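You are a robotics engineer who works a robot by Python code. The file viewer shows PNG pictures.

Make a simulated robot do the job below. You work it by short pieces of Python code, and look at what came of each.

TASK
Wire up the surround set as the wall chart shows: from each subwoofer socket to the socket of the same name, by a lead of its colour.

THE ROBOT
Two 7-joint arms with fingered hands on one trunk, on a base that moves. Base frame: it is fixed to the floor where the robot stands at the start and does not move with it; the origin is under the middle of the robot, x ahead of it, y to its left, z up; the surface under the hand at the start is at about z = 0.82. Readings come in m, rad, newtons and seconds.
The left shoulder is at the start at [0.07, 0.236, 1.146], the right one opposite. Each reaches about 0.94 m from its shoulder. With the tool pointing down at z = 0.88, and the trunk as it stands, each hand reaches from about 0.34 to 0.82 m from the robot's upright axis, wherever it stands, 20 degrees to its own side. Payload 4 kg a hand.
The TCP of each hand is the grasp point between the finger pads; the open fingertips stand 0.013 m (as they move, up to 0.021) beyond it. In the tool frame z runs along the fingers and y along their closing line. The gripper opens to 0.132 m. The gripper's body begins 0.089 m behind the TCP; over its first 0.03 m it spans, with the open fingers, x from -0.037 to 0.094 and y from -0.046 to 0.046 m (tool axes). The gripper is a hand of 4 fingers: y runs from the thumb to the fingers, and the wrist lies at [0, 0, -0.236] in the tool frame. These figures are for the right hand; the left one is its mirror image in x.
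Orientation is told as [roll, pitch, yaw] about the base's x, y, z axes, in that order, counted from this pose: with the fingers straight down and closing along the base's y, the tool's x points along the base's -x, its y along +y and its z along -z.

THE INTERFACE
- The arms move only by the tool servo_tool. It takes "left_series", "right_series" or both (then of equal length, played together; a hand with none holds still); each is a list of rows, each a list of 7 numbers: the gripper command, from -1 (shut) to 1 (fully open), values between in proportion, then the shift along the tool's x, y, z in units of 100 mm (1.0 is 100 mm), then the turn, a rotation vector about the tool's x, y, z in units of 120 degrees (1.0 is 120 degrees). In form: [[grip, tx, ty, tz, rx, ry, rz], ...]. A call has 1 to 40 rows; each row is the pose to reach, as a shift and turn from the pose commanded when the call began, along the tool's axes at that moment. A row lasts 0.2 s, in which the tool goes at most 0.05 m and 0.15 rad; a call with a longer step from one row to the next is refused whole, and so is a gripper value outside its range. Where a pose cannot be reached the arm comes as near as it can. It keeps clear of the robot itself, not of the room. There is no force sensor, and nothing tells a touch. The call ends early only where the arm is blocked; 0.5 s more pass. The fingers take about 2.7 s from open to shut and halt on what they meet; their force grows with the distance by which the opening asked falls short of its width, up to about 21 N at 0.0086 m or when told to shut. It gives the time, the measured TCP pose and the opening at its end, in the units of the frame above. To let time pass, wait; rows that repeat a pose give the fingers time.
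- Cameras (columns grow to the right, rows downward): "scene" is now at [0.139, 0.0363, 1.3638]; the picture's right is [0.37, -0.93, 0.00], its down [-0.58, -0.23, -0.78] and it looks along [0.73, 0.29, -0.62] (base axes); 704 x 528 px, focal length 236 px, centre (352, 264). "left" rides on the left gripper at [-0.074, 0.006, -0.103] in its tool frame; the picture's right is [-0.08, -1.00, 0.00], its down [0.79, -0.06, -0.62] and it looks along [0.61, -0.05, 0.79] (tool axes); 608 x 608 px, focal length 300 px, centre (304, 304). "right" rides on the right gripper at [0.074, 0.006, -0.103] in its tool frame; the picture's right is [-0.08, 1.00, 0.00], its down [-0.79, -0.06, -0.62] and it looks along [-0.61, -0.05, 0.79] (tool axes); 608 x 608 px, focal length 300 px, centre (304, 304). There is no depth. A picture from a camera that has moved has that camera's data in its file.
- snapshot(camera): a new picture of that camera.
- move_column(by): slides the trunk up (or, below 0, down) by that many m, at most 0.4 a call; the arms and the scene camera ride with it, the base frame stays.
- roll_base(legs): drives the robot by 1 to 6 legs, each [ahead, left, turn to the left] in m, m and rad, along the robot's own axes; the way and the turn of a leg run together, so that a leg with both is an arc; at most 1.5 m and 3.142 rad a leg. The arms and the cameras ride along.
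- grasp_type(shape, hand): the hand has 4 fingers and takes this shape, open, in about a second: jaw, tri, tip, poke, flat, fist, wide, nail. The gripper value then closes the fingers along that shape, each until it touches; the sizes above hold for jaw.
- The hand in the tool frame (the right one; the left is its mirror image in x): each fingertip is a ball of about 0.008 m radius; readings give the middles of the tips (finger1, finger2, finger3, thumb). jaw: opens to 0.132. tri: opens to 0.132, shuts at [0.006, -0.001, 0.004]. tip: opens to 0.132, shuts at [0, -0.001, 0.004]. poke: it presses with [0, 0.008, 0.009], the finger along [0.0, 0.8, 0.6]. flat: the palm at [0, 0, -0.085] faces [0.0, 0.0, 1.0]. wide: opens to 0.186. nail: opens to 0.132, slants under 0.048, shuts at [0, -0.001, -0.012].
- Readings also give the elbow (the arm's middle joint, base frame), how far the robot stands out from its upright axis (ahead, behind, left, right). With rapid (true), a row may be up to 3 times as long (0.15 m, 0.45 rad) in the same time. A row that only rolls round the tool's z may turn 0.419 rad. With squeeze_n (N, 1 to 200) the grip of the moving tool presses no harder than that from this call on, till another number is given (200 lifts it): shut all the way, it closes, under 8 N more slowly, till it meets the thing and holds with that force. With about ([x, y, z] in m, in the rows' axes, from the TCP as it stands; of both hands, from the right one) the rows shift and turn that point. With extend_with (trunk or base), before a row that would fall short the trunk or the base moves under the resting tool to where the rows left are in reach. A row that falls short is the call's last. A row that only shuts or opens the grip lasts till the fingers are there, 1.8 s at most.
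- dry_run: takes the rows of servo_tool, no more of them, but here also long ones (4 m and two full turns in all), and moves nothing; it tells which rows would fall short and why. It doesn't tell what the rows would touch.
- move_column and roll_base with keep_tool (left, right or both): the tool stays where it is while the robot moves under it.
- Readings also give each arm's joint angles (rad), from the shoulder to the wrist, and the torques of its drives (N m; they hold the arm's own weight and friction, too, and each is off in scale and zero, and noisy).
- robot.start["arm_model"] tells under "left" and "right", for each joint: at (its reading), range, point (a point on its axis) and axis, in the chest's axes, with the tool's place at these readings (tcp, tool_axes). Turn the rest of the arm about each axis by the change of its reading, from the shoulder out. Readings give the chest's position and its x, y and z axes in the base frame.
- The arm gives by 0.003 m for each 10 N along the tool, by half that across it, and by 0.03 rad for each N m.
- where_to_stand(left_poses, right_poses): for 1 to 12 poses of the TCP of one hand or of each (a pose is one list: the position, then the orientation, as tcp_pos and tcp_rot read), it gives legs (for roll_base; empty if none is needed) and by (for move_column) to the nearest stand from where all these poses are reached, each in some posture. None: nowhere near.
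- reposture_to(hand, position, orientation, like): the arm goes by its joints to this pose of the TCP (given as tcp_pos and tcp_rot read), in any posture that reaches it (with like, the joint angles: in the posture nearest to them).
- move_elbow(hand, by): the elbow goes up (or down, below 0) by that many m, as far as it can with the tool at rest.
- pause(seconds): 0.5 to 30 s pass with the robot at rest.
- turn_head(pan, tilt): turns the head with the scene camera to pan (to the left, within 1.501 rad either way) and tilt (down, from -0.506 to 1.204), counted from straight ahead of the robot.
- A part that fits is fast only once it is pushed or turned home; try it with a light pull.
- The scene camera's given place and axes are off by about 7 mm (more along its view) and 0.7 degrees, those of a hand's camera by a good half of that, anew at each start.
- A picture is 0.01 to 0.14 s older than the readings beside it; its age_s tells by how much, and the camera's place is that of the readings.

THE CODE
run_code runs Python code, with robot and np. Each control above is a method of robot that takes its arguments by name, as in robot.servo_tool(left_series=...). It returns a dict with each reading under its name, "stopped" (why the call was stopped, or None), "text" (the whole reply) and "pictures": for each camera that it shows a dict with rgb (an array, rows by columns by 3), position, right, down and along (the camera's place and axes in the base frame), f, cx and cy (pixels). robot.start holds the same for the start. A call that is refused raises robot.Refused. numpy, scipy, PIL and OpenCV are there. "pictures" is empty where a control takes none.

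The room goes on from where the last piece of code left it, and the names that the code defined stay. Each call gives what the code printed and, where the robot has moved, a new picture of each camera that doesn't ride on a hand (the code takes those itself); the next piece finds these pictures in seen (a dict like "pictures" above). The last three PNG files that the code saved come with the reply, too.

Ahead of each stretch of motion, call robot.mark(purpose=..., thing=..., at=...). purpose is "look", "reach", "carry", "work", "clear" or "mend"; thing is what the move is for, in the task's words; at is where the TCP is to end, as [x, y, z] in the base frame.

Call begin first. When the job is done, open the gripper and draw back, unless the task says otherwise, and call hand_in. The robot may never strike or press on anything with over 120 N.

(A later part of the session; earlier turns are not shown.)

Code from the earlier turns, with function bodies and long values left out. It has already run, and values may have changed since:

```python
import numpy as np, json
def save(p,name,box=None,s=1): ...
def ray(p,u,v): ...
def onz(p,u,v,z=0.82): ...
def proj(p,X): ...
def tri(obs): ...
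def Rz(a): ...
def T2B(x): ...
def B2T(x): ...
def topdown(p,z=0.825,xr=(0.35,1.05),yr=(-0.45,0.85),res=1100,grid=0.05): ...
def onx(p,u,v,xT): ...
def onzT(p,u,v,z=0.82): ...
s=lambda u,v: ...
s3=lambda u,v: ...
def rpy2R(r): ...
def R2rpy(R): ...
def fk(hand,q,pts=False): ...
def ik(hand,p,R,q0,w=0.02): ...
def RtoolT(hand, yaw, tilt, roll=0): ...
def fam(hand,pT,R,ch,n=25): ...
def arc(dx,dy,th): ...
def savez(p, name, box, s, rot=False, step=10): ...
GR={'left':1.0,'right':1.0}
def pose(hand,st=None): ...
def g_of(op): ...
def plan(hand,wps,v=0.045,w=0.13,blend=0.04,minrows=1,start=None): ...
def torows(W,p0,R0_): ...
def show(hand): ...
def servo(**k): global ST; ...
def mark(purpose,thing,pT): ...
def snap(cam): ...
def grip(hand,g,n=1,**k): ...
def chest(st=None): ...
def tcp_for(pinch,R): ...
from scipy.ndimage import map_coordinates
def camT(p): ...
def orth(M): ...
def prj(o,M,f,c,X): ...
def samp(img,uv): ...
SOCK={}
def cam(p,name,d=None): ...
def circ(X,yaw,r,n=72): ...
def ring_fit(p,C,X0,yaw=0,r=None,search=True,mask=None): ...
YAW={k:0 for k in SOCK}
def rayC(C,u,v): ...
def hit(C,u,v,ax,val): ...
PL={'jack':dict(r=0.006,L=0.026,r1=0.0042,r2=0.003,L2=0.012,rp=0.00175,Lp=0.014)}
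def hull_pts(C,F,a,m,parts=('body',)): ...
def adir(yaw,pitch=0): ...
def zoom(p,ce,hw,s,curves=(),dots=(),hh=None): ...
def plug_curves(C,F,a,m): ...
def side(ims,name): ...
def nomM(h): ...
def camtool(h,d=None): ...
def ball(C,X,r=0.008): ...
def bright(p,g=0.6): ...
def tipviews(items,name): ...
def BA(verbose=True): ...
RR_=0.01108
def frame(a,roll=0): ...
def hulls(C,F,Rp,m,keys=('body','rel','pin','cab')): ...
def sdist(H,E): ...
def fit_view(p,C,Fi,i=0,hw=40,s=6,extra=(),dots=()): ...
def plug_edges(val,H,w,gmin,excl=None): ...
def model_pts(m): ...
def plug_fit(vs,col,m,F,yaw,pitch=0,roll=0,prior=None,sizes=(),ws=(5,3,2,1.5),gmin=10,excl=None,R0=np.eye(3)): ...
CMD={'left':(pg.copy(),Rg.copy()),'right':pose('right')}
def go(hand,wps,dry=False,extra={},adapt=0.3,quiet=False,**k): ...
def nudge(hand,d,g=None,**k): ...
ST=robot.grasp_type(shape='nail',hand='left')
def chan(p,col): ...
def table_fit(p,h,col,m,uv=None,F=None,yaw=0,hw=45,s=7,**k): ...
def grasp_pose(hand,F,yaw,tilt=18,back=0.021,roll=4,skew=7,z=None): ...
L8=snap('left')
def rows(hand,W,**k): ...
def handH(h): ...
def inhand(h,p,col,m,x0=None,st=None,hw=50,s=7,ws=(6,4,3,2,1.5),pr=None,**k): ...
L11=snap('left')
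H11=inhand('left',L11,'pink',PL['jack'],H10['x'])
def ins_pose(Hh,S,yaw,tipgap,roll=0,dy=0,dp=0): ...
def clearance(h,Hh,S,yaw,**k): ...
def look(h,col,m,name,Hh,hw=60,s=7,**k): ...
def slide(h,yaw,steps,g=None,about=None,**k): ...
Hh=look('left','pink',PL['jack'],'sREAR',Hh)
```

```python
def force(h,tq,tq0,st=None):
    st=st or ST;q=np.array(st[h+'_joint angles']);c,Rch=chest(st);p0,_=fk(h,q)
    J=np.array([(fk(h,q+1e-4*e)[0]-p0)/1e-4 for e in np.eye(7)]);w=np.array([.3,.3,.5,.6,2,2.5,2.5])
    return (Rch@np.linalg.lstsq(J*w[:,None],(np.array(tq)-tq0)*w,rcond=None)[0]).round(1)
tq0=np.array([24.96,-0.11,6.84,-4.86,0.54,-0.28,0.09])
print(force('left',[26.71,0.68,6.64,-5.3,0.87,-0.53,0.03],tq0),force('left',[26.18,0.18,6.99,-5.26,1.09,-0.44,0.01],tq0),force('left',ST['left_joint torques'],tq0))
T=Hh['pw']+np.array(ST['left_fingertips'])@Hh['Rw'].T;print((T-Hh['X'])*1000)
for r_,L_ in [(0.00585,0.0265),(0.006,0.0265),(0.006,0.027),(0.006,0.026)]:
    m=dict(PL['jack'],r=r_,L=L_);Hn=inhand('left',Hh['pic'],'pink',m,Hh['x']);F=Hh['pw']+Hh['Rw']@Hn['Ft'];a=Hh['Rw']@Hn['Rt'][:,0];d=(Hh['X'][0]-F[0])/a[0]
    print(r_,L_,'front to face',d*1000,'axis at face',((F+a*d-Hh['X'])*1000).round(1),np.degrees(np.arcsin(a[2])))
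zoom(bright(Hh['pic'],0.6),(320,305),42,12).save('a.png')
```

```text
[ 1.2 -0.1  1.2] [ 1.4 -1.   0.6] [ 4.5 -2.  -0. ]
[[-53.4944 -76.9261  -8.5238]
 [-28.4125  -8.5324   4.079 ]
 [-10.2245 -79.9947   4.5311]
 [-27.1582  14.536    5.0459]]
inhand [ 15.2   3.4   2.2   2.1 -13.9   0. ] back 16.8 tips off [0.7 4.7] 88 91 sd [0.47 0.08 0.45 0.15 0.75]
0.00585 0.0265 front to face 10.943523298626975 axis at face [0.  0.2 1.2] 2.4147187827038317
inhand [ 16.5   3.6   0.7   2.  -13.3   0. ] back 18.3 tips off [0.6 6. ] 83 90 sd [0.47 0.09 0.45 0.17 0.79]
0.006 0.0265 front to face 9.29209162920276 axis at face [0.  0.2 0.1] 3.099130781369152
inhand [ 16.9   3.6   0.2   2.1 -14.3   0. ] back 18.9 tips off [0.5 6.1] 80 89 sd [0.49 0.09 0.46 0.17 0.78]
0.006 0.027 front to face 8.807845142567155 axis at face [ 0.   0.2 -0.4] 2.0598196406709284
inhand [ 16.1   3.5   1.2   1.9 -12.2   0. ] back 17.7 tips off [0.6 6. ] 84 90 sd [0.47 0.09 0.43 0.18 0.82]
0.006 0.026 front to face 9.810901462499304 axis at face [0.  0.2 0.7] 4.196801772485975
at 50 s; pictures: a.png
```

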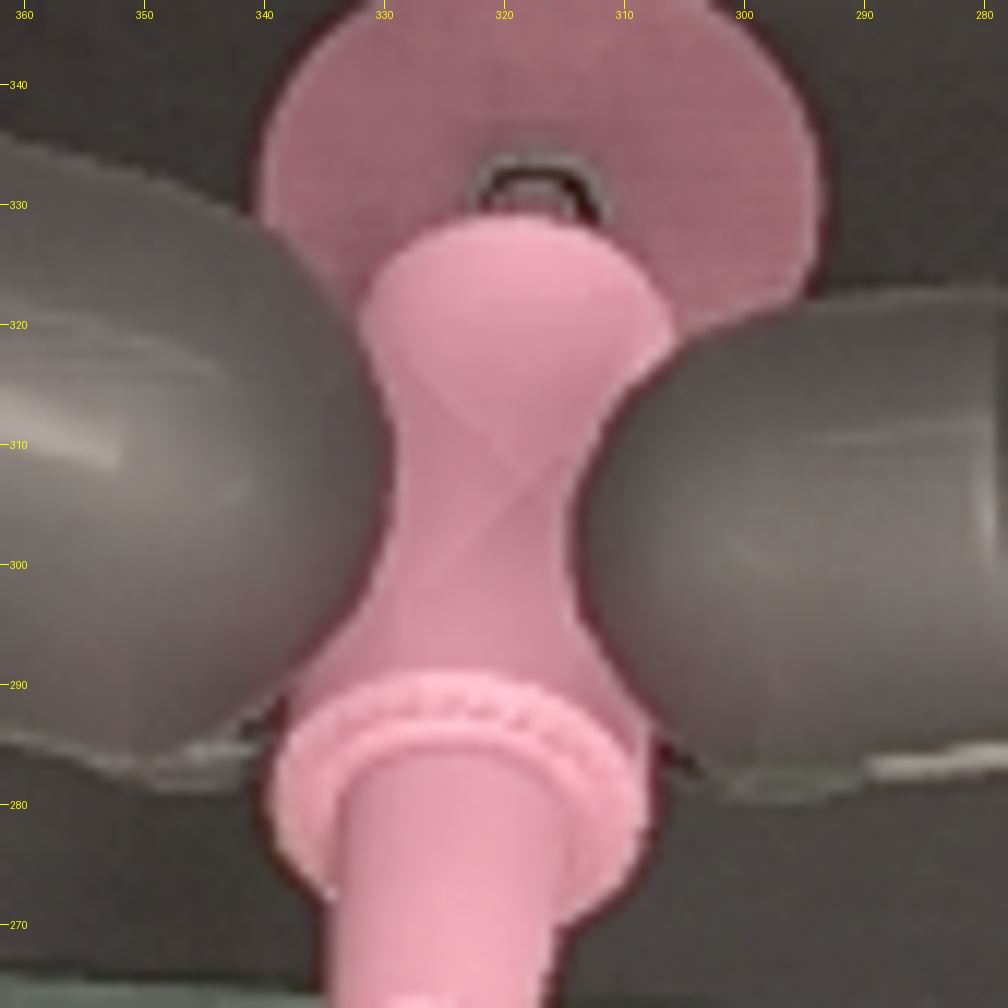

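```python
PL['jack'].update(r=0.006,r1=0.0038,r2=0.00287)
slide('left',0,[(-1.5,-0.5,0),(-1.5,-1,0),(-3.5,-1,-0.5),(-5.5,-1,-1),(-7.5,-1,-1.5)],squeeze_n=1.5)
Hh=look('left','pink',PL['jack'],'sREAR',Hh,ws=(8,6,4,3,2,1.5))
print(np.array(ST['left_fingertips']))
```

```text
t 51.2 err [-0.  -0.9 -0.4] [-0.18  0.    0.3 ] open 0.0052 [ 0.0004  0.009  -0.0101  0.     -0.015  -0.0124] tq [24.31  0.03  7.03 -4.07  0.52  0.29  0.  ]
inhand [ 21.6   5.3   0.2   7.6 -10.6   0. ] back 23.1 tips off [0.5 6.9] 82 92 sd [0.59 0.09 0.53 0.13 0.88]
ring [0.8505 0.303  0.8649] share 0.69 | tip->hole by size [-4.5 -0.1 -0.3] by plane [-3.9 -0.1 -0.6] plug yaw/pitch [2.2 5.2]
[[-0.0227  0.0924 -0.0047]
 [ 0.0004  0.009  -0.0101]
 [ 0.0231  0.0935 -0.0042]
 [ 0.     -0.015  -0.0124]]
at 51 s; pictures: scene, a.png
```

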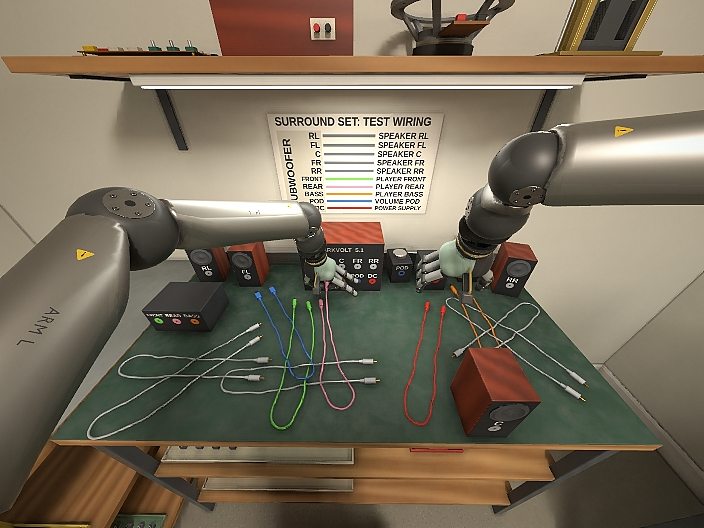

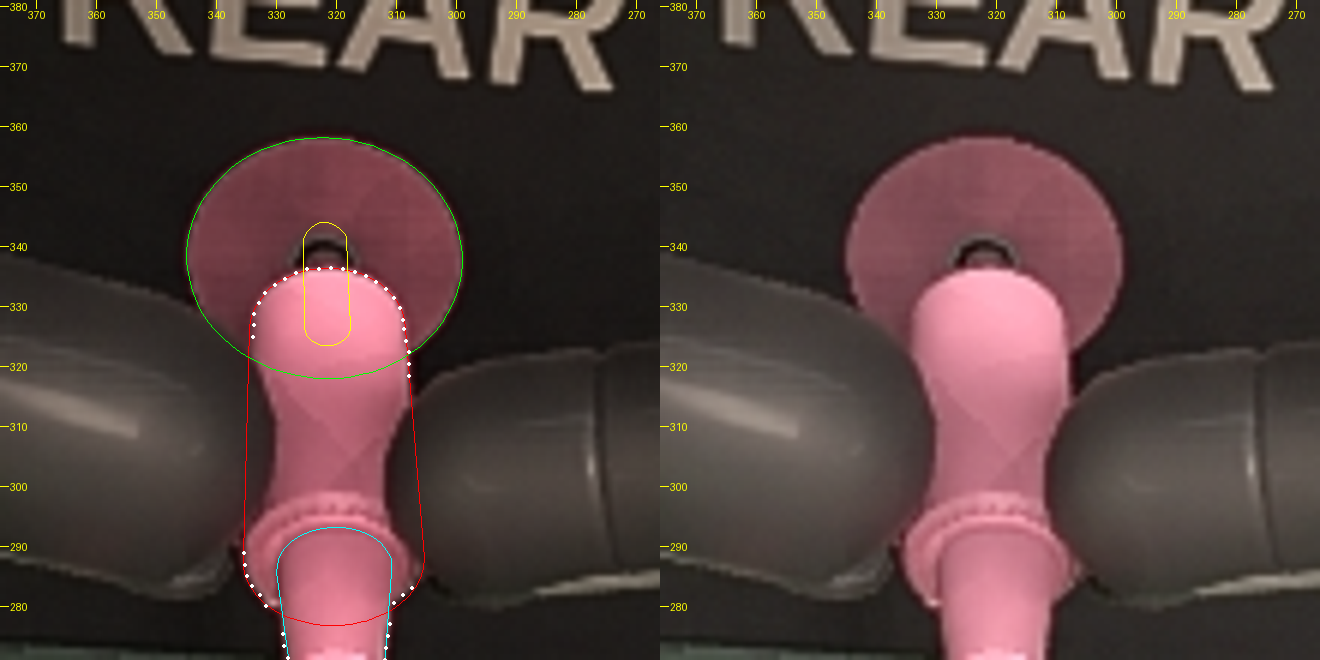

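```python
g=g_of(0.015)
slide('left',0,[(0,0,0),(0,0,0),(-3,0,-1.5),(-6.5,0.5,-3.5),(-9,0.5,-4.5)],g=g)
Hh=look('left','pink',PL['jack'],'sREAR',dict(x=Hh['x']+[7.4,0.7,6.8,0,0,0]),ws=(8,6,4,3,2,1.5))
T=Hh['pw']+np.array(ST['left_fingertips'])@Hh['Rw'].T;print((T-Hh['X'])*1000)
```

```text
t 53.4 err [ 0.6 -0.9  0.4] [-0.07 -0.01  0.22] open 0.0161 [ 0.0002  0.0162 -0.0112  0.     -0.0182 -0.0121] tq [24.33 -0.21  6.89 -4.9   0.47 -0.06 -0.01]
inhand [ 31.1   5.    2.    7.4 -12.2   0. ] back 32.6 tips off [0.1 2.8] 133 144 sd [0.34 0.06 0.28 0.12 0.48]
ring [0.8505 0.304  0.865 ] share 0.75 | tip->hole by size [-4.  -0.1 -0.3] by plane [-3.4 -0.1 -0.6] plug yaw/pitch [1.7 3.7]
[[ -74.0224 -100.8852    1.7467]
 [ -43.236   -17.993     1.2827]
 [ -30.6463 -104.8597   15.9665]
 [ -40.1945   16.2123   -0.9444]]
at 53 s; pictures: scene, a.png
```

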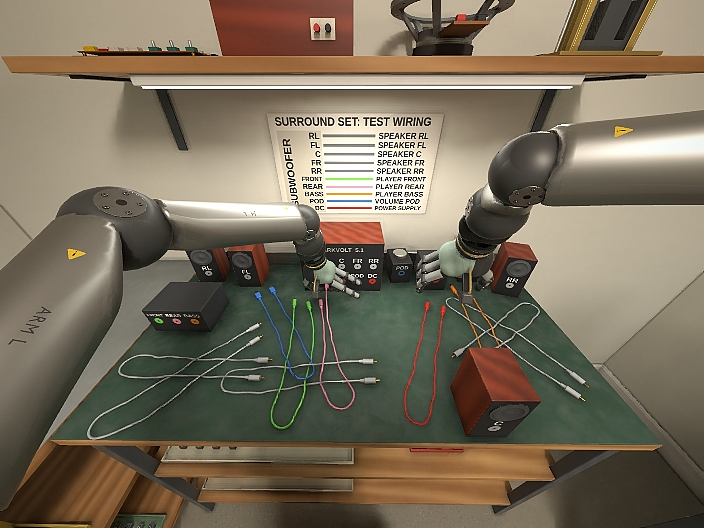

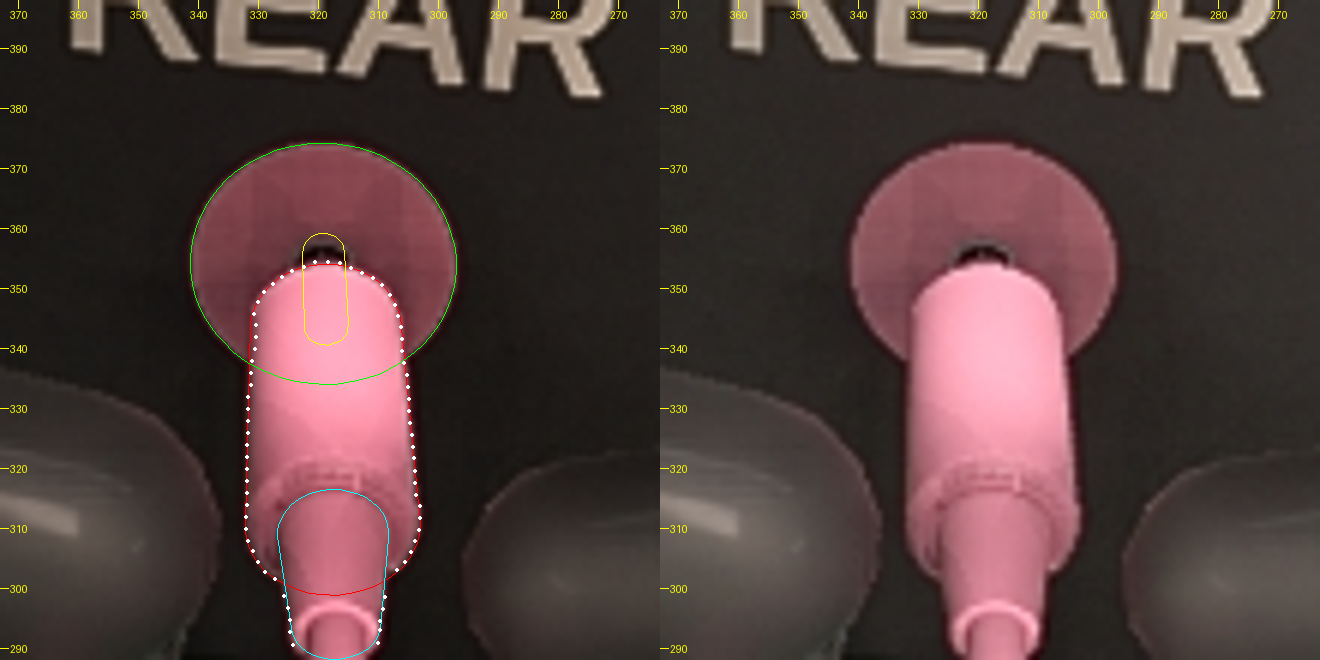

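```python
tq0=np.array(ST['left_joint torques'])
slide('left',0,[(0,0,-1.5)],g=GR['left'])
slide('left',0,[(0,0,0),(0,0,0.5),(1.5,0.3,1.5),(3.5,0.5,2),(5.5,0.5,2)],g=-1,squeeze_n=200)
print(force('left',ST['left_joint torques'],tq0))
Hh=look('left','pink',PL['jack'],'sREAR',Hh,ws=(8,6,4,3,2,1.5))
T=Hh['pw']+np.array(ST['left_fingertips'])@Hh['Rw'].T;print((T-Hh['X'])*1000)
```

```text
t 54.1 err [0.6 0.2 0.3] [-0.07 -0.01  0.22] open 0.0161 [ 0.0002  0.0162 -0.0112  0.     -0.0182 -0.0121] tq [24.55 -0.04  6.5  -4.57  0.59 -0.05  0.02]
t 56.4 err [-3.2 -1.  -0.3] [-0.    0.16  0.23] open 0.0003 [ 0.0003  0.0077 -0.0115 -0.0003 -0.0097 -0.0132] tq [27.47  0.86  7.3  -7.71  1.78 -1.7   0.03]
[ 8.2 -0.8  0.6]
inhand [ 30.4   4.3   3.6   6.4 -14.6   0.1] back 31.8 tips off [0.1 0.7] 62 71 sd [0.83 0.12 0.83 0.44 3.28]
ring [0.8492 0.3035 0.8637] share 0.76 | tip->hole by size [-4.8 -0.1 -0.7] by plane [-3.  -0.2 -1.6] plug yaw/pitch [0.6 1.1]
[[-67.3761 -85.4103 -10.3648]
 [-40.3543  -8.915    0.4781]
 [-23.2294 -88.7045   1.7875]
 [-39.6561   8.5642   0.4446]]
at 56 s; pictures: scene, a.png
```

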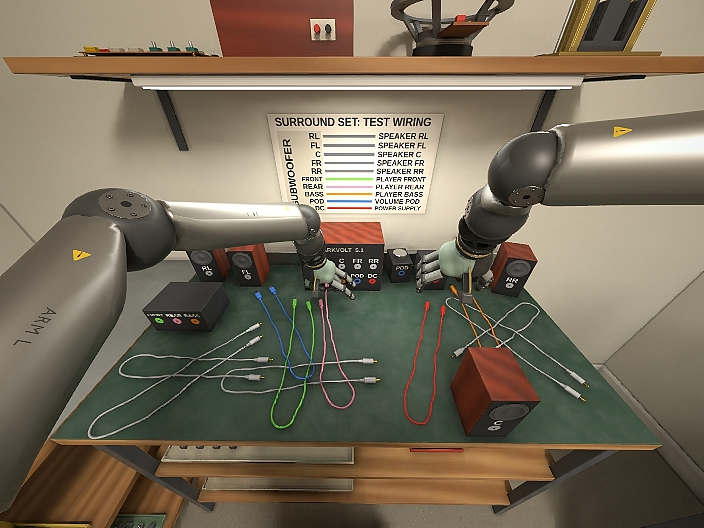

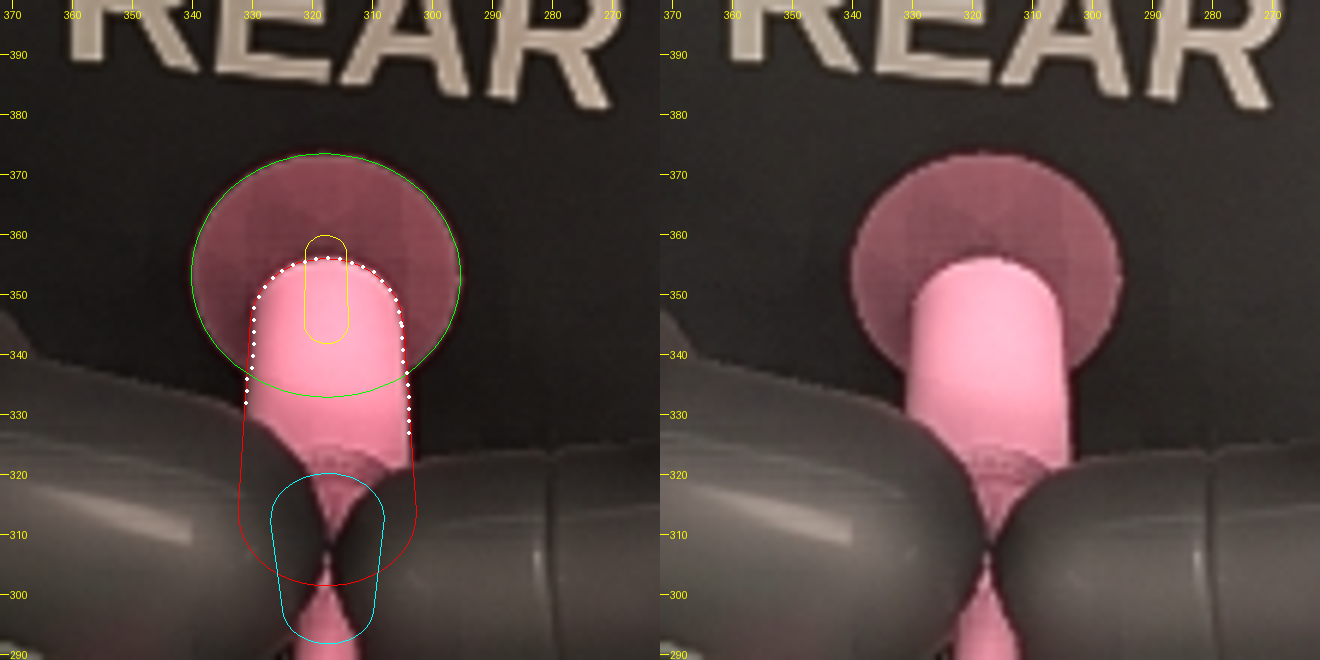

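```python
def seat(h,col,m,name,gap0,p=None,hw=45,s=7,out='a.png',roll=0):
    """gap between the plug's front and the socket face, the plug's axis taken through the hole"""
    p=p or snap(h);C=cam(p,h);a=adir(YAW[name]);S=SOCK[name]
    o,M,f,c=camtool(h);Rw=C[1].T@M;pw=C[0]-Rw@o;tips=pw+np.array(ST[h+'_fingertips'])[[1,3]]@Rw.T
    ce=prj(*C,tips);rad=np.array([0.009,0.0098])*f/((tips-C[0])@C[1][2]);excl=lambda Q:(np.linalg.norm(Q[:,None]-ce[None],axis=2)<rad+1.5).any(1)
    HH=hulls(C,S-a*gap0,frame(a,roll),m);G=ring_fit(p,C,S,YAW[name],search=4,mask=lambda E:(sdist(HH['body'],E)>3)&~excl(E))
    X=G['X'];oo,d=rayC(C,*G['uv']);Xp=oo+d*((S-oo)@a)/(d@a);Xu=X if abs((X-S)@a)>0.0025 else Xp
    def prior(x):
        b=adir(x[3],x[4]);dd=Xu*1000-x[:3];e=dd-b*(dd@b);return list(e/0.05)+[(x[3]-YAW[name])/3,x[4]/1.5,(x[5]-roll)/2]
    best=None
    for g0 in (gap0,gap0+0.003,max(0,gap0-0.003)):
        try: Fi=plug_fit([(p,C)],col,m,Xu-a*g0,YAW[name],roll=roll,prior=prior,excl=excl,ws=(4,3,2,1.5))
        except Exception as e: continue
        if best is None or Fi['n']>best['n']: best=Fi
    Fi=best;gap=(Xu-Fi['F'])@a
    print('gap %.1f mm'%(gap*1000),'yaw/pitch',(Fi['x'][3:5]-[YAW[name],0]).round(1),Fi['n'],Fi['N'],'ring moved',(frame(a).T@(X-S)*1000).round(1),'share %.2f'%G['share'],'tips',(frame(a).T@(tips.mean(0)-Xu)*1000).round(1))
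    rr=prj(*C,circ(X,YAW[name],RR_));H0=hulls(C,Xu,frame(a,roll),m)['body'][0]
    side([fit_view(p,C,Fi,0,hw,s,extra=[(np.r_[rr,rr[:1]],(0,255,0)),(np.r_[H0,H0[:1]],(80,120,255))]),zoom(bright(p,0.8),prj(*C,Fi['F']-Fi['R'][:,0]*0.014)[0],hw,s)],out)
    Fi.update(gap=gap,X=X,Xu=Xu,pic=p,tips=tips);return Fi
Fi=seat('left','pink',PL['jack'],'sREAR',0.007,p=Hh['pic'],out='b.png')
slide('left',0,[(1.5,0,0),(3.2,0,0),(5,0,0)])
print(force('left',ST['left_joint torques'],tq0))
Fi=seat('left','pink',PL['jack'],'sREAR',0.003)
```

```text
gap 7.3 mm yaw/pitch [0.6 0. ] 63 68 ring moved [-1.8  0.3 -1.1] share 0.72 tips [-41.8  -0.1   1.4]
t 57.5 err [-8.3  0.2 -0.8] [0.07 0.33 0.25] open 0.0001 [ 0.0003  0.0077 -0.0115 -0.0003 -0.0097 -0.0132] tq [ 29.67   1.9    7.79 -10.5    3.36  -3.32  -0.03]
[17.3 -2.4 -0.2]
gap 7.7 mm yaw/pitch [0.6 0.3] 56 70 ring moved [-0.4  0.7  0.4] share 0.74 tips [-39.6  -0.2  -0.8]
at 57 s; pictures: scene, b.png, a.png
```

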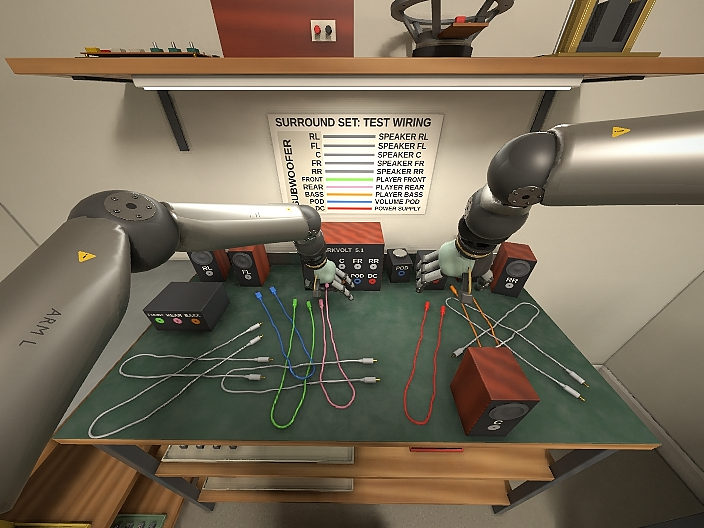

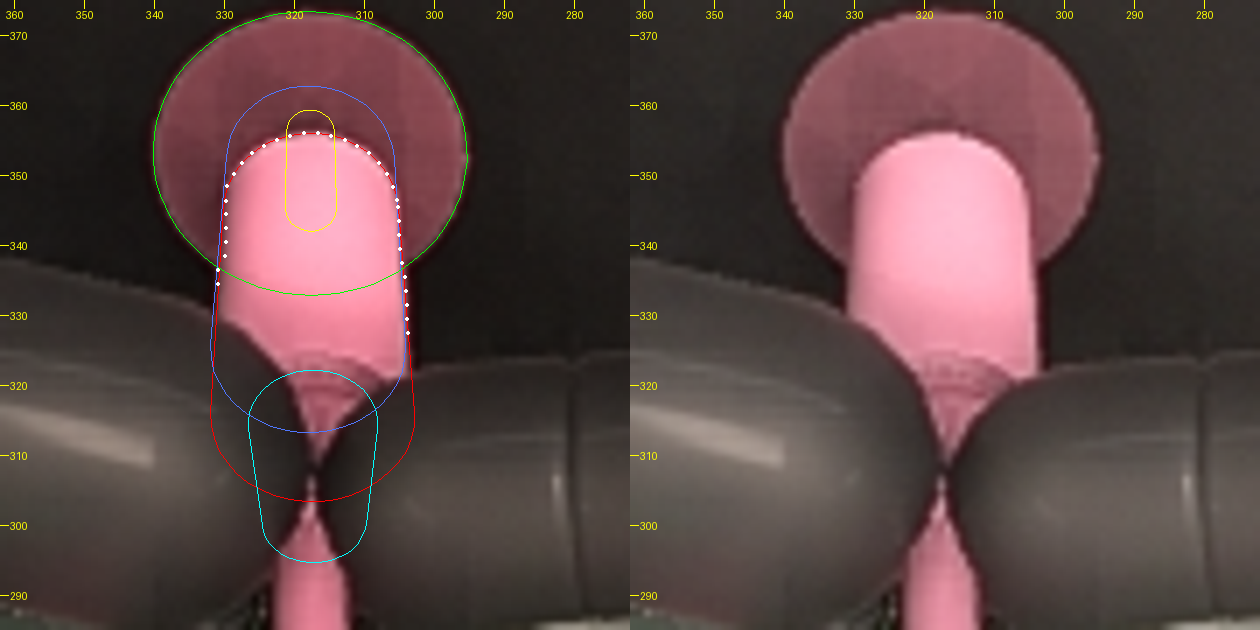

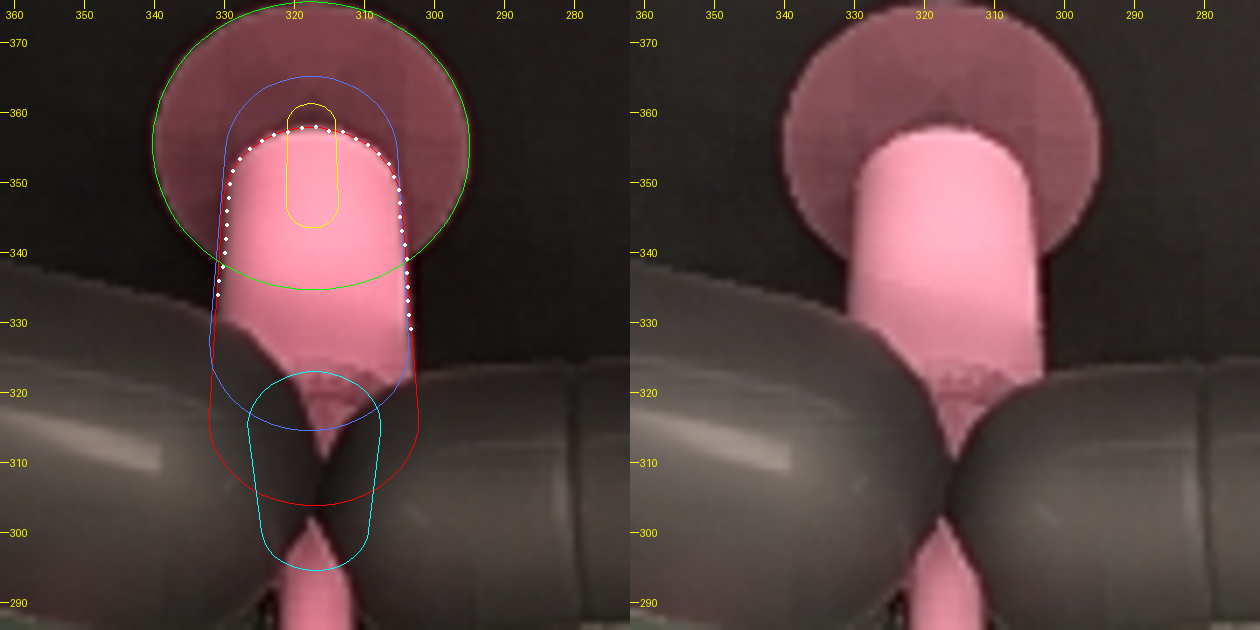

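```python
slide('left',0,[(-2,0,0.5),(-3.5,0,1.3),(-3.5,0,2.2)])
print(force('left',ST['left_joint torques'],tq0))
Fi=seat('left','pink',PL['jack'],'sREAR',0.004)
```

```text
t 58.6 err [-3.5 -2.2 -1.1] [0.06 0.21 0.25] open 0.0009 [-0.0004  0.0075 -0.0113 -0.0003 -0.0097 -0.0132] tq [28.81  0.65  7.43 -8.43  1.97 -1.87 -0.02]
[ 8.8 -0.7  2.2]
gap 6.0 mm yaw/pitch [1.1 0.1] 55 66 ring moved [-1.3  0.5  0.3] share 0.75 tips [-40.4  -0.2   1.7]
at 59 s; pictures: scene, a.png
```

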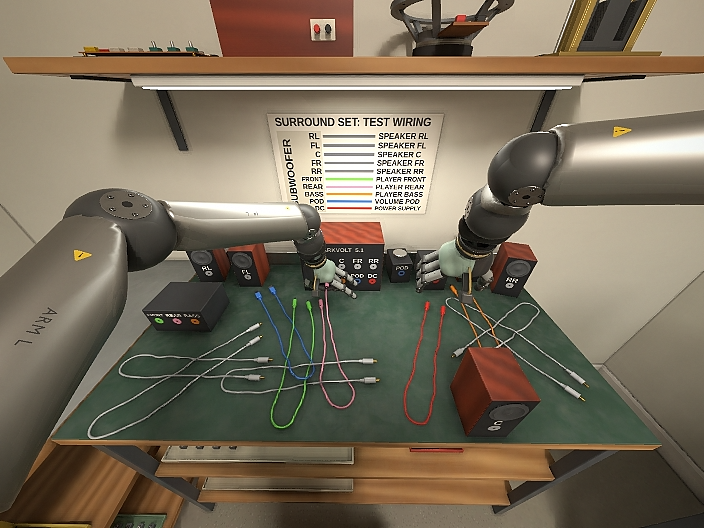

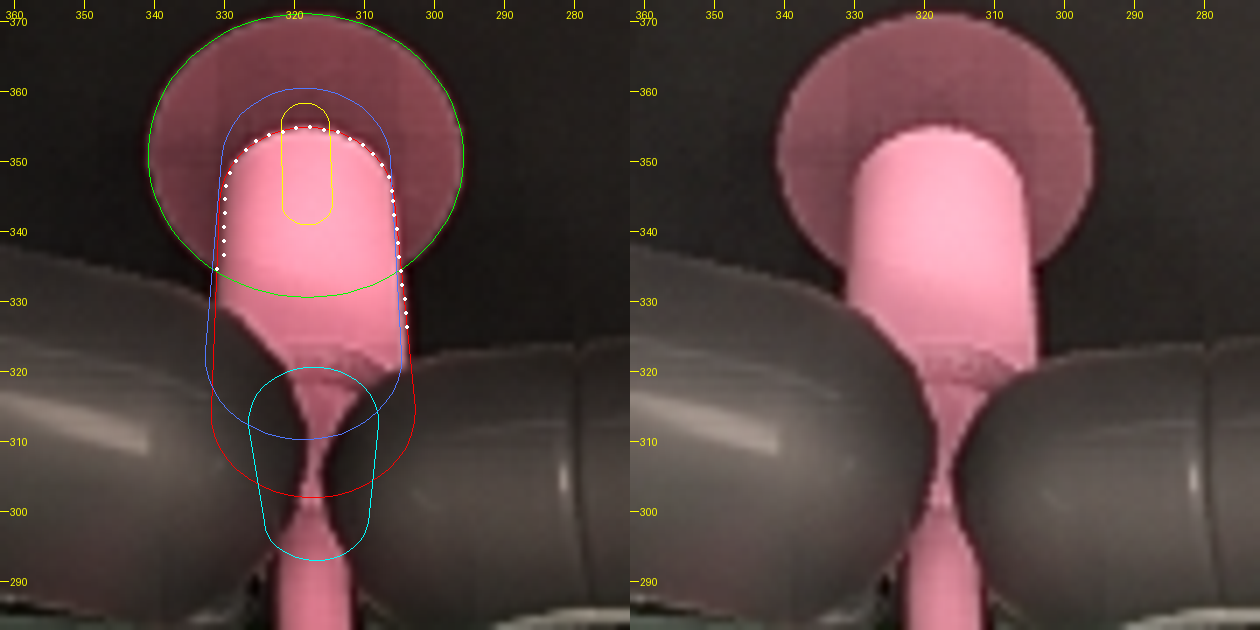

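```python
import matplotlib;matplotlib.use('Agg');import matplotlib.pyplot as plt
def prof(p,C,F,Rp,m,lab):
    a=Rp[:,0];v=C[0]-F;up=v-a*(v@a);up/=np.linalg.norm(up)
    A=prj(*C,F+up*m['r'])[0];B=prj(*C,F-a*m['L']+up*m['r'])[0];Dk=prj(*C,F-a*m['L']+up*m['r1'])[0];d=(B-A)/np.linalg.norm(B-A)
    s=np.arange(-18,8,0.2);img=np.asarray(p['rgb']).astype(float).mean(-1);n=np.array([-d[1],d[0]])
    V=np.mean([map_coordinates(img,[(Dk+np.outer(s,d)+k*n)[:,1]-.5,(Dk+np.outer(s,d)+k*n)[:,0]-.5],order=1) for k in (-1.5,-.75,0,.75,1.5)],0)
    plt.plot(s,V,label=lab+' rim at %.1f'%((B-Dk)@d))
plt.figure(figsize=(12,7))
F8=plug_fit([(L8,cam(L8,'left'))],'pink',PL['jack'],(0.796,0.2585,0.8265),8,prior=lambda x:[x[4]/0.2]);print(F8['x']);prof(L8,cam(L8,'left'),F8['F'],F8['R'],PL['jack'],'table')
prof(Fi['pic'],cam(Fi['pic'],'left'),Fi['F'],Fi['R'],PL['jack'],'now')
Hq=inhand('left',L11,'pink',PL['jack'],H11['x']);prof(L11,camtool('left'),Hq['Ft'],Hq['Rt'],PL['jack'],'L11')
plt.legend();plt.grid();plt.savefig('a.png');plt.close()
```

```text
Traceback (most recent call last):
  File "code45", line 2, in <module>
    import matplotlib;matplotlib.use('Agg');import matplotlib.pyplot as plt
    ^^^^^^^^^^^^^^^^^
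ModuleNotFoundError: No module named 'matplotlib'
at 59 s; pictures: none, as the robot has not moved
```

```python
def prof(p,C,F,Rp,m,lab=''):
    a=Rp[:,0];v=C[0]-F;up=v-a*(v@a);up/=np.linalg.norm(up)
    A=prj(*C,F+up*m['r'])[0];B=prj(*C,F-a*m['L']+up*m['r'])[0];Dk=prj(*C,F-a*m['L']+up*m['r1'])[0];d=(B-A)/np.linalg.norm(B-A)
    s=np.arange(-10,6.1,0.5);img=np.asarray(p['rgb']).astype(float).mean(-1);n=np.array([-d[1],d[0]])
    V=np.mean([map_coordinates(img,[(Dk+np.outer(s,d)+k*n)[:,1]-.5,(Dk+np.outer(s,d)+k*n)[:,0]-.5],order=1) for k in (-1.5,-.75,0,.75,1.5)],0)
    print(lab,'rim at %.1f'%((B-Dk)@d),' '.join('%.1f:%d'%(x,y) for x,y in zip(s,V)))
F8=plug_fit([(L8,cam(L8,'left'))],'pink',PL['jack'],(0.796,0.2585,0.8265),8,prior=lambda x:[x[4]/0.2]);print(F8['x']);prof(L8,cam(L8,'left'),F8['F'],F8['R'],PL['jack'],'table')
prof(Fi['pic'],cam(Fi['pic'],'left'),Fi['F'],Fi['R'],PL['jack'],'now')
Hq=inhand('left',L11,'pink',PL['jack'],H11['x']);prof(L11,camtool('left'),Hq['Ft'],Hq['Rt'],PL['jack'],'L11')
side([zoom(bright(L8,.9),(318,305),36,9),zoom(bright(Fi['pic'],.9),(318,328),36,9)],'a.png')
```

```text
[799.3199 258.8597 824.8553   8.2689   0.0092  -0.008 ]
table rim at -4.7 -10.0:190 -9.5:189 -9.0:189 -8.5:189 -8.0:188 -7.5:188 -7.0:188 -6.5:189 -6.0:192 -5.5:194 -5.0:195 -4.5:195 -4.0:194 -3.5:191 -3.0:181 -2.5:174 -2.0:178 -1.5:179 -1.0:173 -0.5:167 0.0:162 0.5:160 1.0:168 1.5:175 2.0:179 2.5:182 3.0:182 3.5:182 4.0:183 4.5:184 5.0:184 5.5:185 6.0:186
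now rim at -4.6 -10.0:177 -9.5:174 -9.0:172 -8.5:169 -8.0:166 -7.5:164 -7.0:162 -6.5:161 -6.0:160 -5.5:158 -5.0:157 -4.5:160 -4.0:163 -3.5:156 -3.0:146 -2.5:144 -2.0:144 -1.5:137 -1.0:128 -0.5:125 0.0:123 0.5:118 1.0:112 1.5:109 2.0:105 2.5:112 3.0:122 3.5:123 4.0:122 4.5:120 5.0:118 5.5:115 6.0:113
inhand [ 20.3   4.    1.2   4.2 -15.4   0. ] back 23.0 tips off [-1.4  5.2] 58 61 sd [0.89 0.11 0.83 0.18 1.  ]
L11 rim at -4.6 -10.0:186 -9.5:185 -9.0:185 -8.5:185 -8.0:185 -7.5:189 -7.0:193 -6.5:195 -6.0:196 -5.5:197 -5.0:198 -4.5:189 -4.0:178 -3.5:175 -3.0:175 -2.5:177 -2.0:179 -1.5:165 -1.0:151 -0.5:154 0.0:158 0.5:167 1.0:176 1.5:176 2.0:176 2.5:177 3.0:178 3.5:179 4.0:181 4.5:182 5.0:183 5.5:185 6.0:186
at 59 s; pictures: a.png
```

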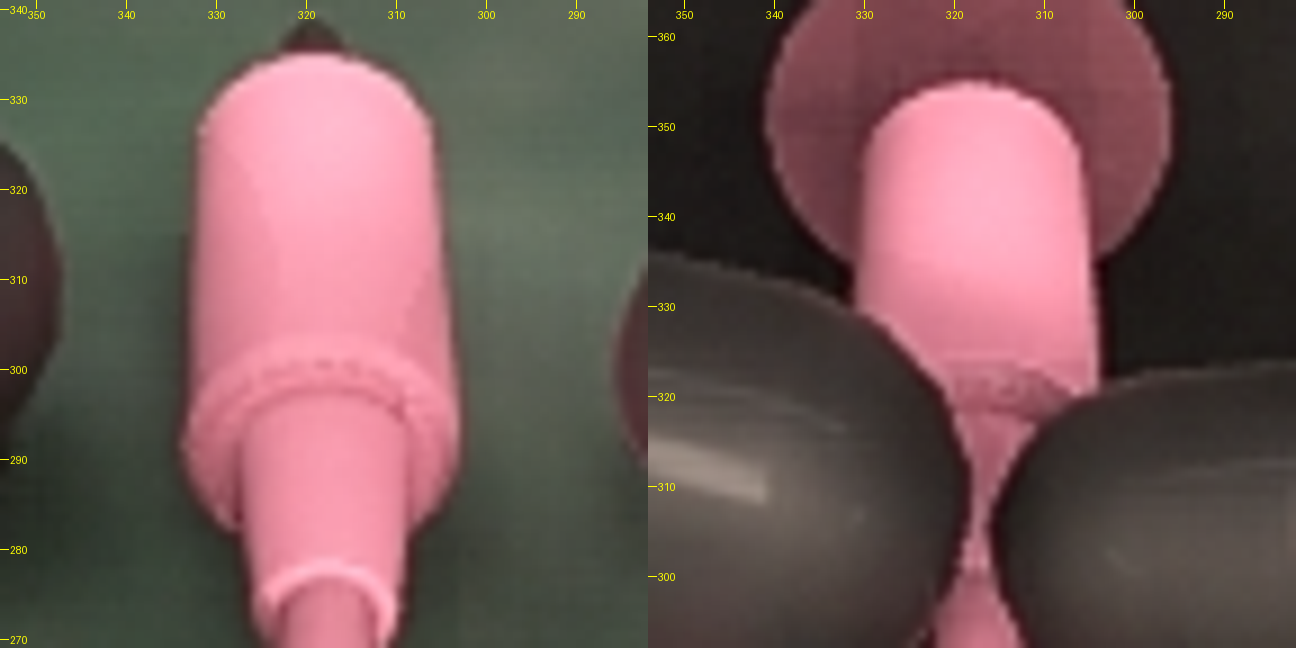

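```python
slide('left',0,[(0.5,0.3,0.6),(1.5,0.6,1.2),(3,0.6,1.2)])
print(force('left',ST['left_joint torques'],tq0))
Fi=seat('left','pink',PL['jack'],'sREAR',0.003)
prof(Fi['pic'],cam(Fi['pic'],'left'),Fi['F'],Fi['R'],PL['jack'],'now')
```

```text
t 59.7 err [-4.8  0.  -1.8] [0.07 0.33 0.25] open 0.0 [-0.0003  0.0066 -0.0108 -0.0003 -0.0097 -0.0132] tq [29.36  1.19  7.69 -9.06  2.56 -2.53 -0.02]
[12.5 -1.4  1.3]
gap 3.9 mm yaw/pitch [-0.2  0.1] 60 65 ring moved [-1.6  1.  -0.3] share 0.71 tips [-39.2   1.    2.4]
now rim at -4.6 -10.0:166 -9.5:163 -9.0:160 -8.5:157 -8.0:156 -7.5:155 -7.0:153 -6.5:152 -6.0:151 -5.5:150 -5.0:153 -4.5:156 -4.0:144 -3.5:130 -3.0:130 -2.5:131 -2.0:125 -1.5:120 -1.0:116 -0.5:112 0.0:112 0.5:113 1.0:103 1.5:92 2.0:102 2.5:112 3.0:114 3.5:115 4.0:110 4.5:105 5.0:100 5.5:95 6.0:90
at 60 s; pictures: scene, a.png
```

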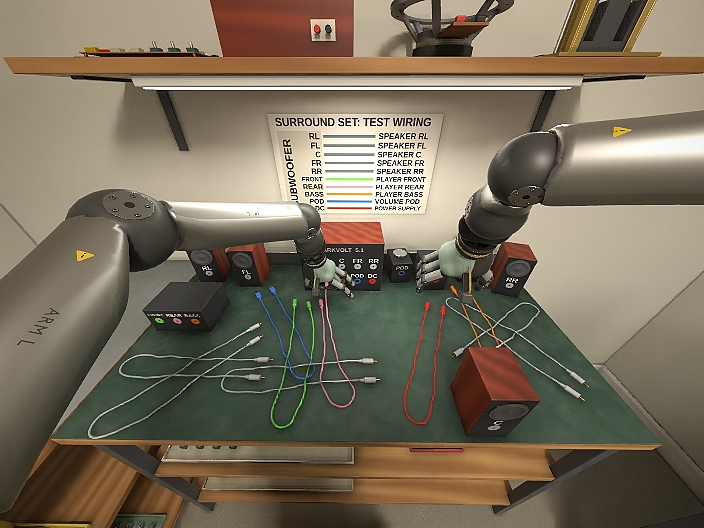

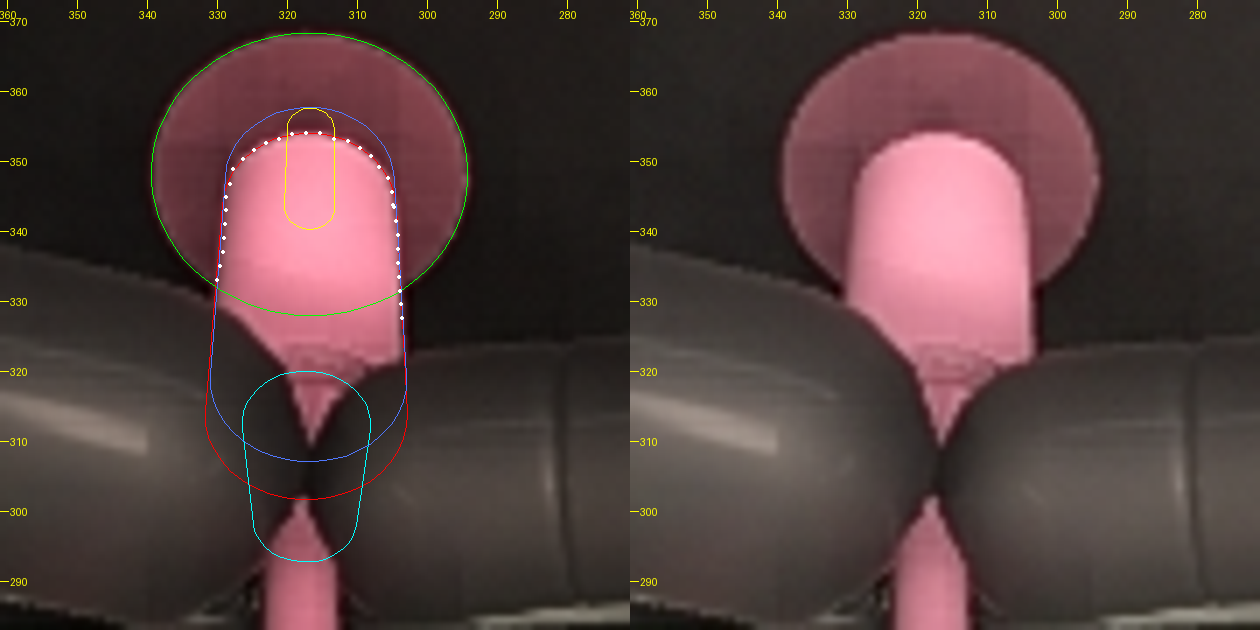

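```python
slide('left',0,[(1,0,0.5),(2.5,0,1.0),(4,0,1.0)])
print(force('left',ST['left_joint torques'],tq0))
Fi=seat('left','pink',PL['jack'],'sREAR',0.001)
prof(Fi['pic'],cam(Fi['pic'],'left'),Fi['F'],Fi['R'],PL['jack'],'now')
```

```text
t 60.8 err [-6.6  0.6 -3.1] [0.07 0.33 0.25] open 0.0 [-0.0003  0.0066 -0.0108 -0.0003 -0.0097 -0.0132] tq [29.32  1.68  7.42 -9.63  2.64 -2.52 -0.09]
[12.7 -1.3  1.5]
gap -0.6 mm yaw/pitch [-0.6  0. ] 61 62 ring moved [-0.9  0.4  0.5] share 0.68 tips [-34.4   1.    2.8]
now rim at -4.6 -10.0:158 -9.5:156 -9.0:155 -8.5:154 -8.0:153 -7.5:151 -7.0:150 -6.5:151 -6.0:155 -5.5:150 -5.0:139 -4.5:137 -4.0:139 -3.5:136 -3.0:131 -2.5:125 -2.0:120 -1.5:117 -1.0:115 -0.5:106 0.0:93 0.5:90 1.0:93 1.5:95 2.0:96 2.5:94 3.0:90 3.5:86 4.0:82 4.5:76 5.0:70 5.5:65 6.0:63
at 61 s; pictures: scene, a.png
```

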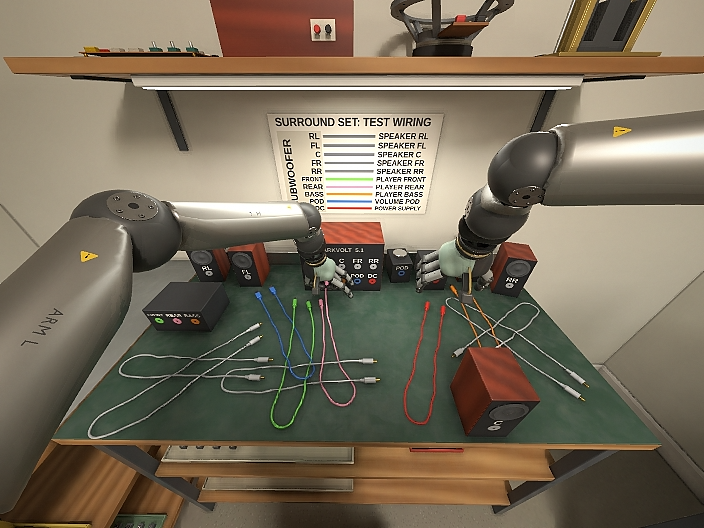

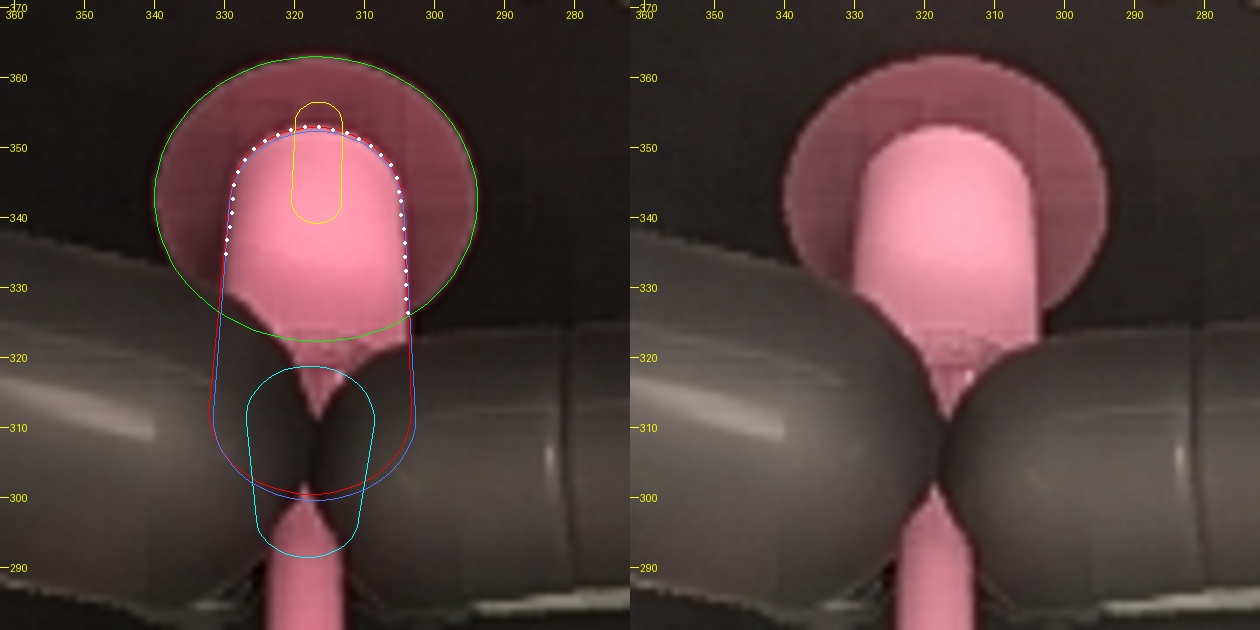

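```python
slide('left',0,[(1.2,0,0),(2.5,0,0)])
print(force('left',ST['left_joint torques'],tq0))
Fi=seat('left','pink',PL['jack'],'sREAR',0.0,out='b.png')
mark('clear','pink plug in subwoofer REAR',CMD['left'][0]+[-0.03,0,0.02])
slide('left',0,[(-4,0,-1),(-8.5,0,-2.5)])
slide('left',0,[(0,0,0),(-3,0,0)],g=g_of(0.022))
Fi=seat('left','pink',PL['jack'],'sREAR',0.0)
prof(Fi['pic'],cam(Fi['pic'],'left'),Fi['F'],Fi['R'],PL['jack'],'now')
for r_ in (0.00585,0.006):
  for L_ in (0.026,0.0265,0.027):
    m=dict(PL['jack'],r=r_,L=L_);G=plug_fit([(Fi['pic'],cam(Fi['pic'],'left'))],'pink',m,Fi['F'],0,ws=(3,2,1.5));print(r_,L_,((G['F']-Fi['X'])*1000).round(1),G['x'][3:5],G['n'],G['N'])
savez(Fi['pic'],'l.png',(0,0,608,608),1.5,True,50)
```

```text
t 61.4 err [-9.   0.8 -3.4] [-0.08  0.51  0.2 ] open 0.0 [-0.0003  0.0066 -0.0108 -0.0003 -0.0097 -0.0132] tq [ 31.49   2.47   6.82 -12.36   3.56  -3.93  -0.13]
[19.8 -1.1  1.2]
gap -0.6 mm yaw/pitch [-0.8  0.1] 60 64 ring moved [-0.5 -0.3 -0.6] share 0.69 tips [-34.1   1.1   2.5]
t 62.1 err [-0.7  0.7 -1. ] [-0.13 -0.06  0.32] open 0.0 [-0.0003  0.0066 -0.0108 -0.0003 -0.0097 -0.0132] tq [25.15  0.68  6.75 -4.7   0.61 -0.34  0.04]
t 63.5 err [-1.1 -0.4 -0.3] [-0.13 -0.06  0.2 ] open 0.023 [ 0.0004  0.0194 -0.0113 -0.0006 -0.0209 -0.0127] tq [25.33  0.5   6.84 -4.72  0.44 -0.17  0.07]
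gap -0.4 mm yaw/pitch [-0.8  0.4] 121 128 ring moved [-0.9  1.2  0.3] share 0.72 tips [-38.3   0.6   2.9]
now rim at -4.5 -10.0:196 -9.5:195 -9.0:195 -8.5:194 -8.0:193 -7.5:193 -7.0:193 -6.5:194 -6.0:190 -5.5:181 -5.0:176 -4.5:176 -4.0:173 -3.5:167 -3.0:160 -2.5:152 -2.0:150 -1.5:151 -1.0:145 -0.5:134 0.0:137 0.5:149 1.0:156 1.5:159 2.0:159 2.5:157 3.0:156 3.5:156 4.0:156 4.5:155 5.0:154 5.5:153 6.0:152
0.00585 0.026 [-2.4  0.2  1.5] [-0.5517  0.1125] 121 130
0.00585 0.0265 [-2.   0.2  1.3] [-0.6111 -0.6835] 120 128
0.00585 0.027 [-1.7  0.2  1.1] [-0.6607 -1.4186] 119 127
0.006 0.026 [0.2 0.2 0.1] [-0.4036  0.9861] 112 129
0.006 0.0265 [ 0.6  0.1 -0.1] [-0.4796  0.1933] 115 128
0.006 0.027 [ 1.   0.1 -0.4] [-0.5466 -0.5355] 116 128
at 64 s; pictures: scene, b.png, a.png, l.png
```

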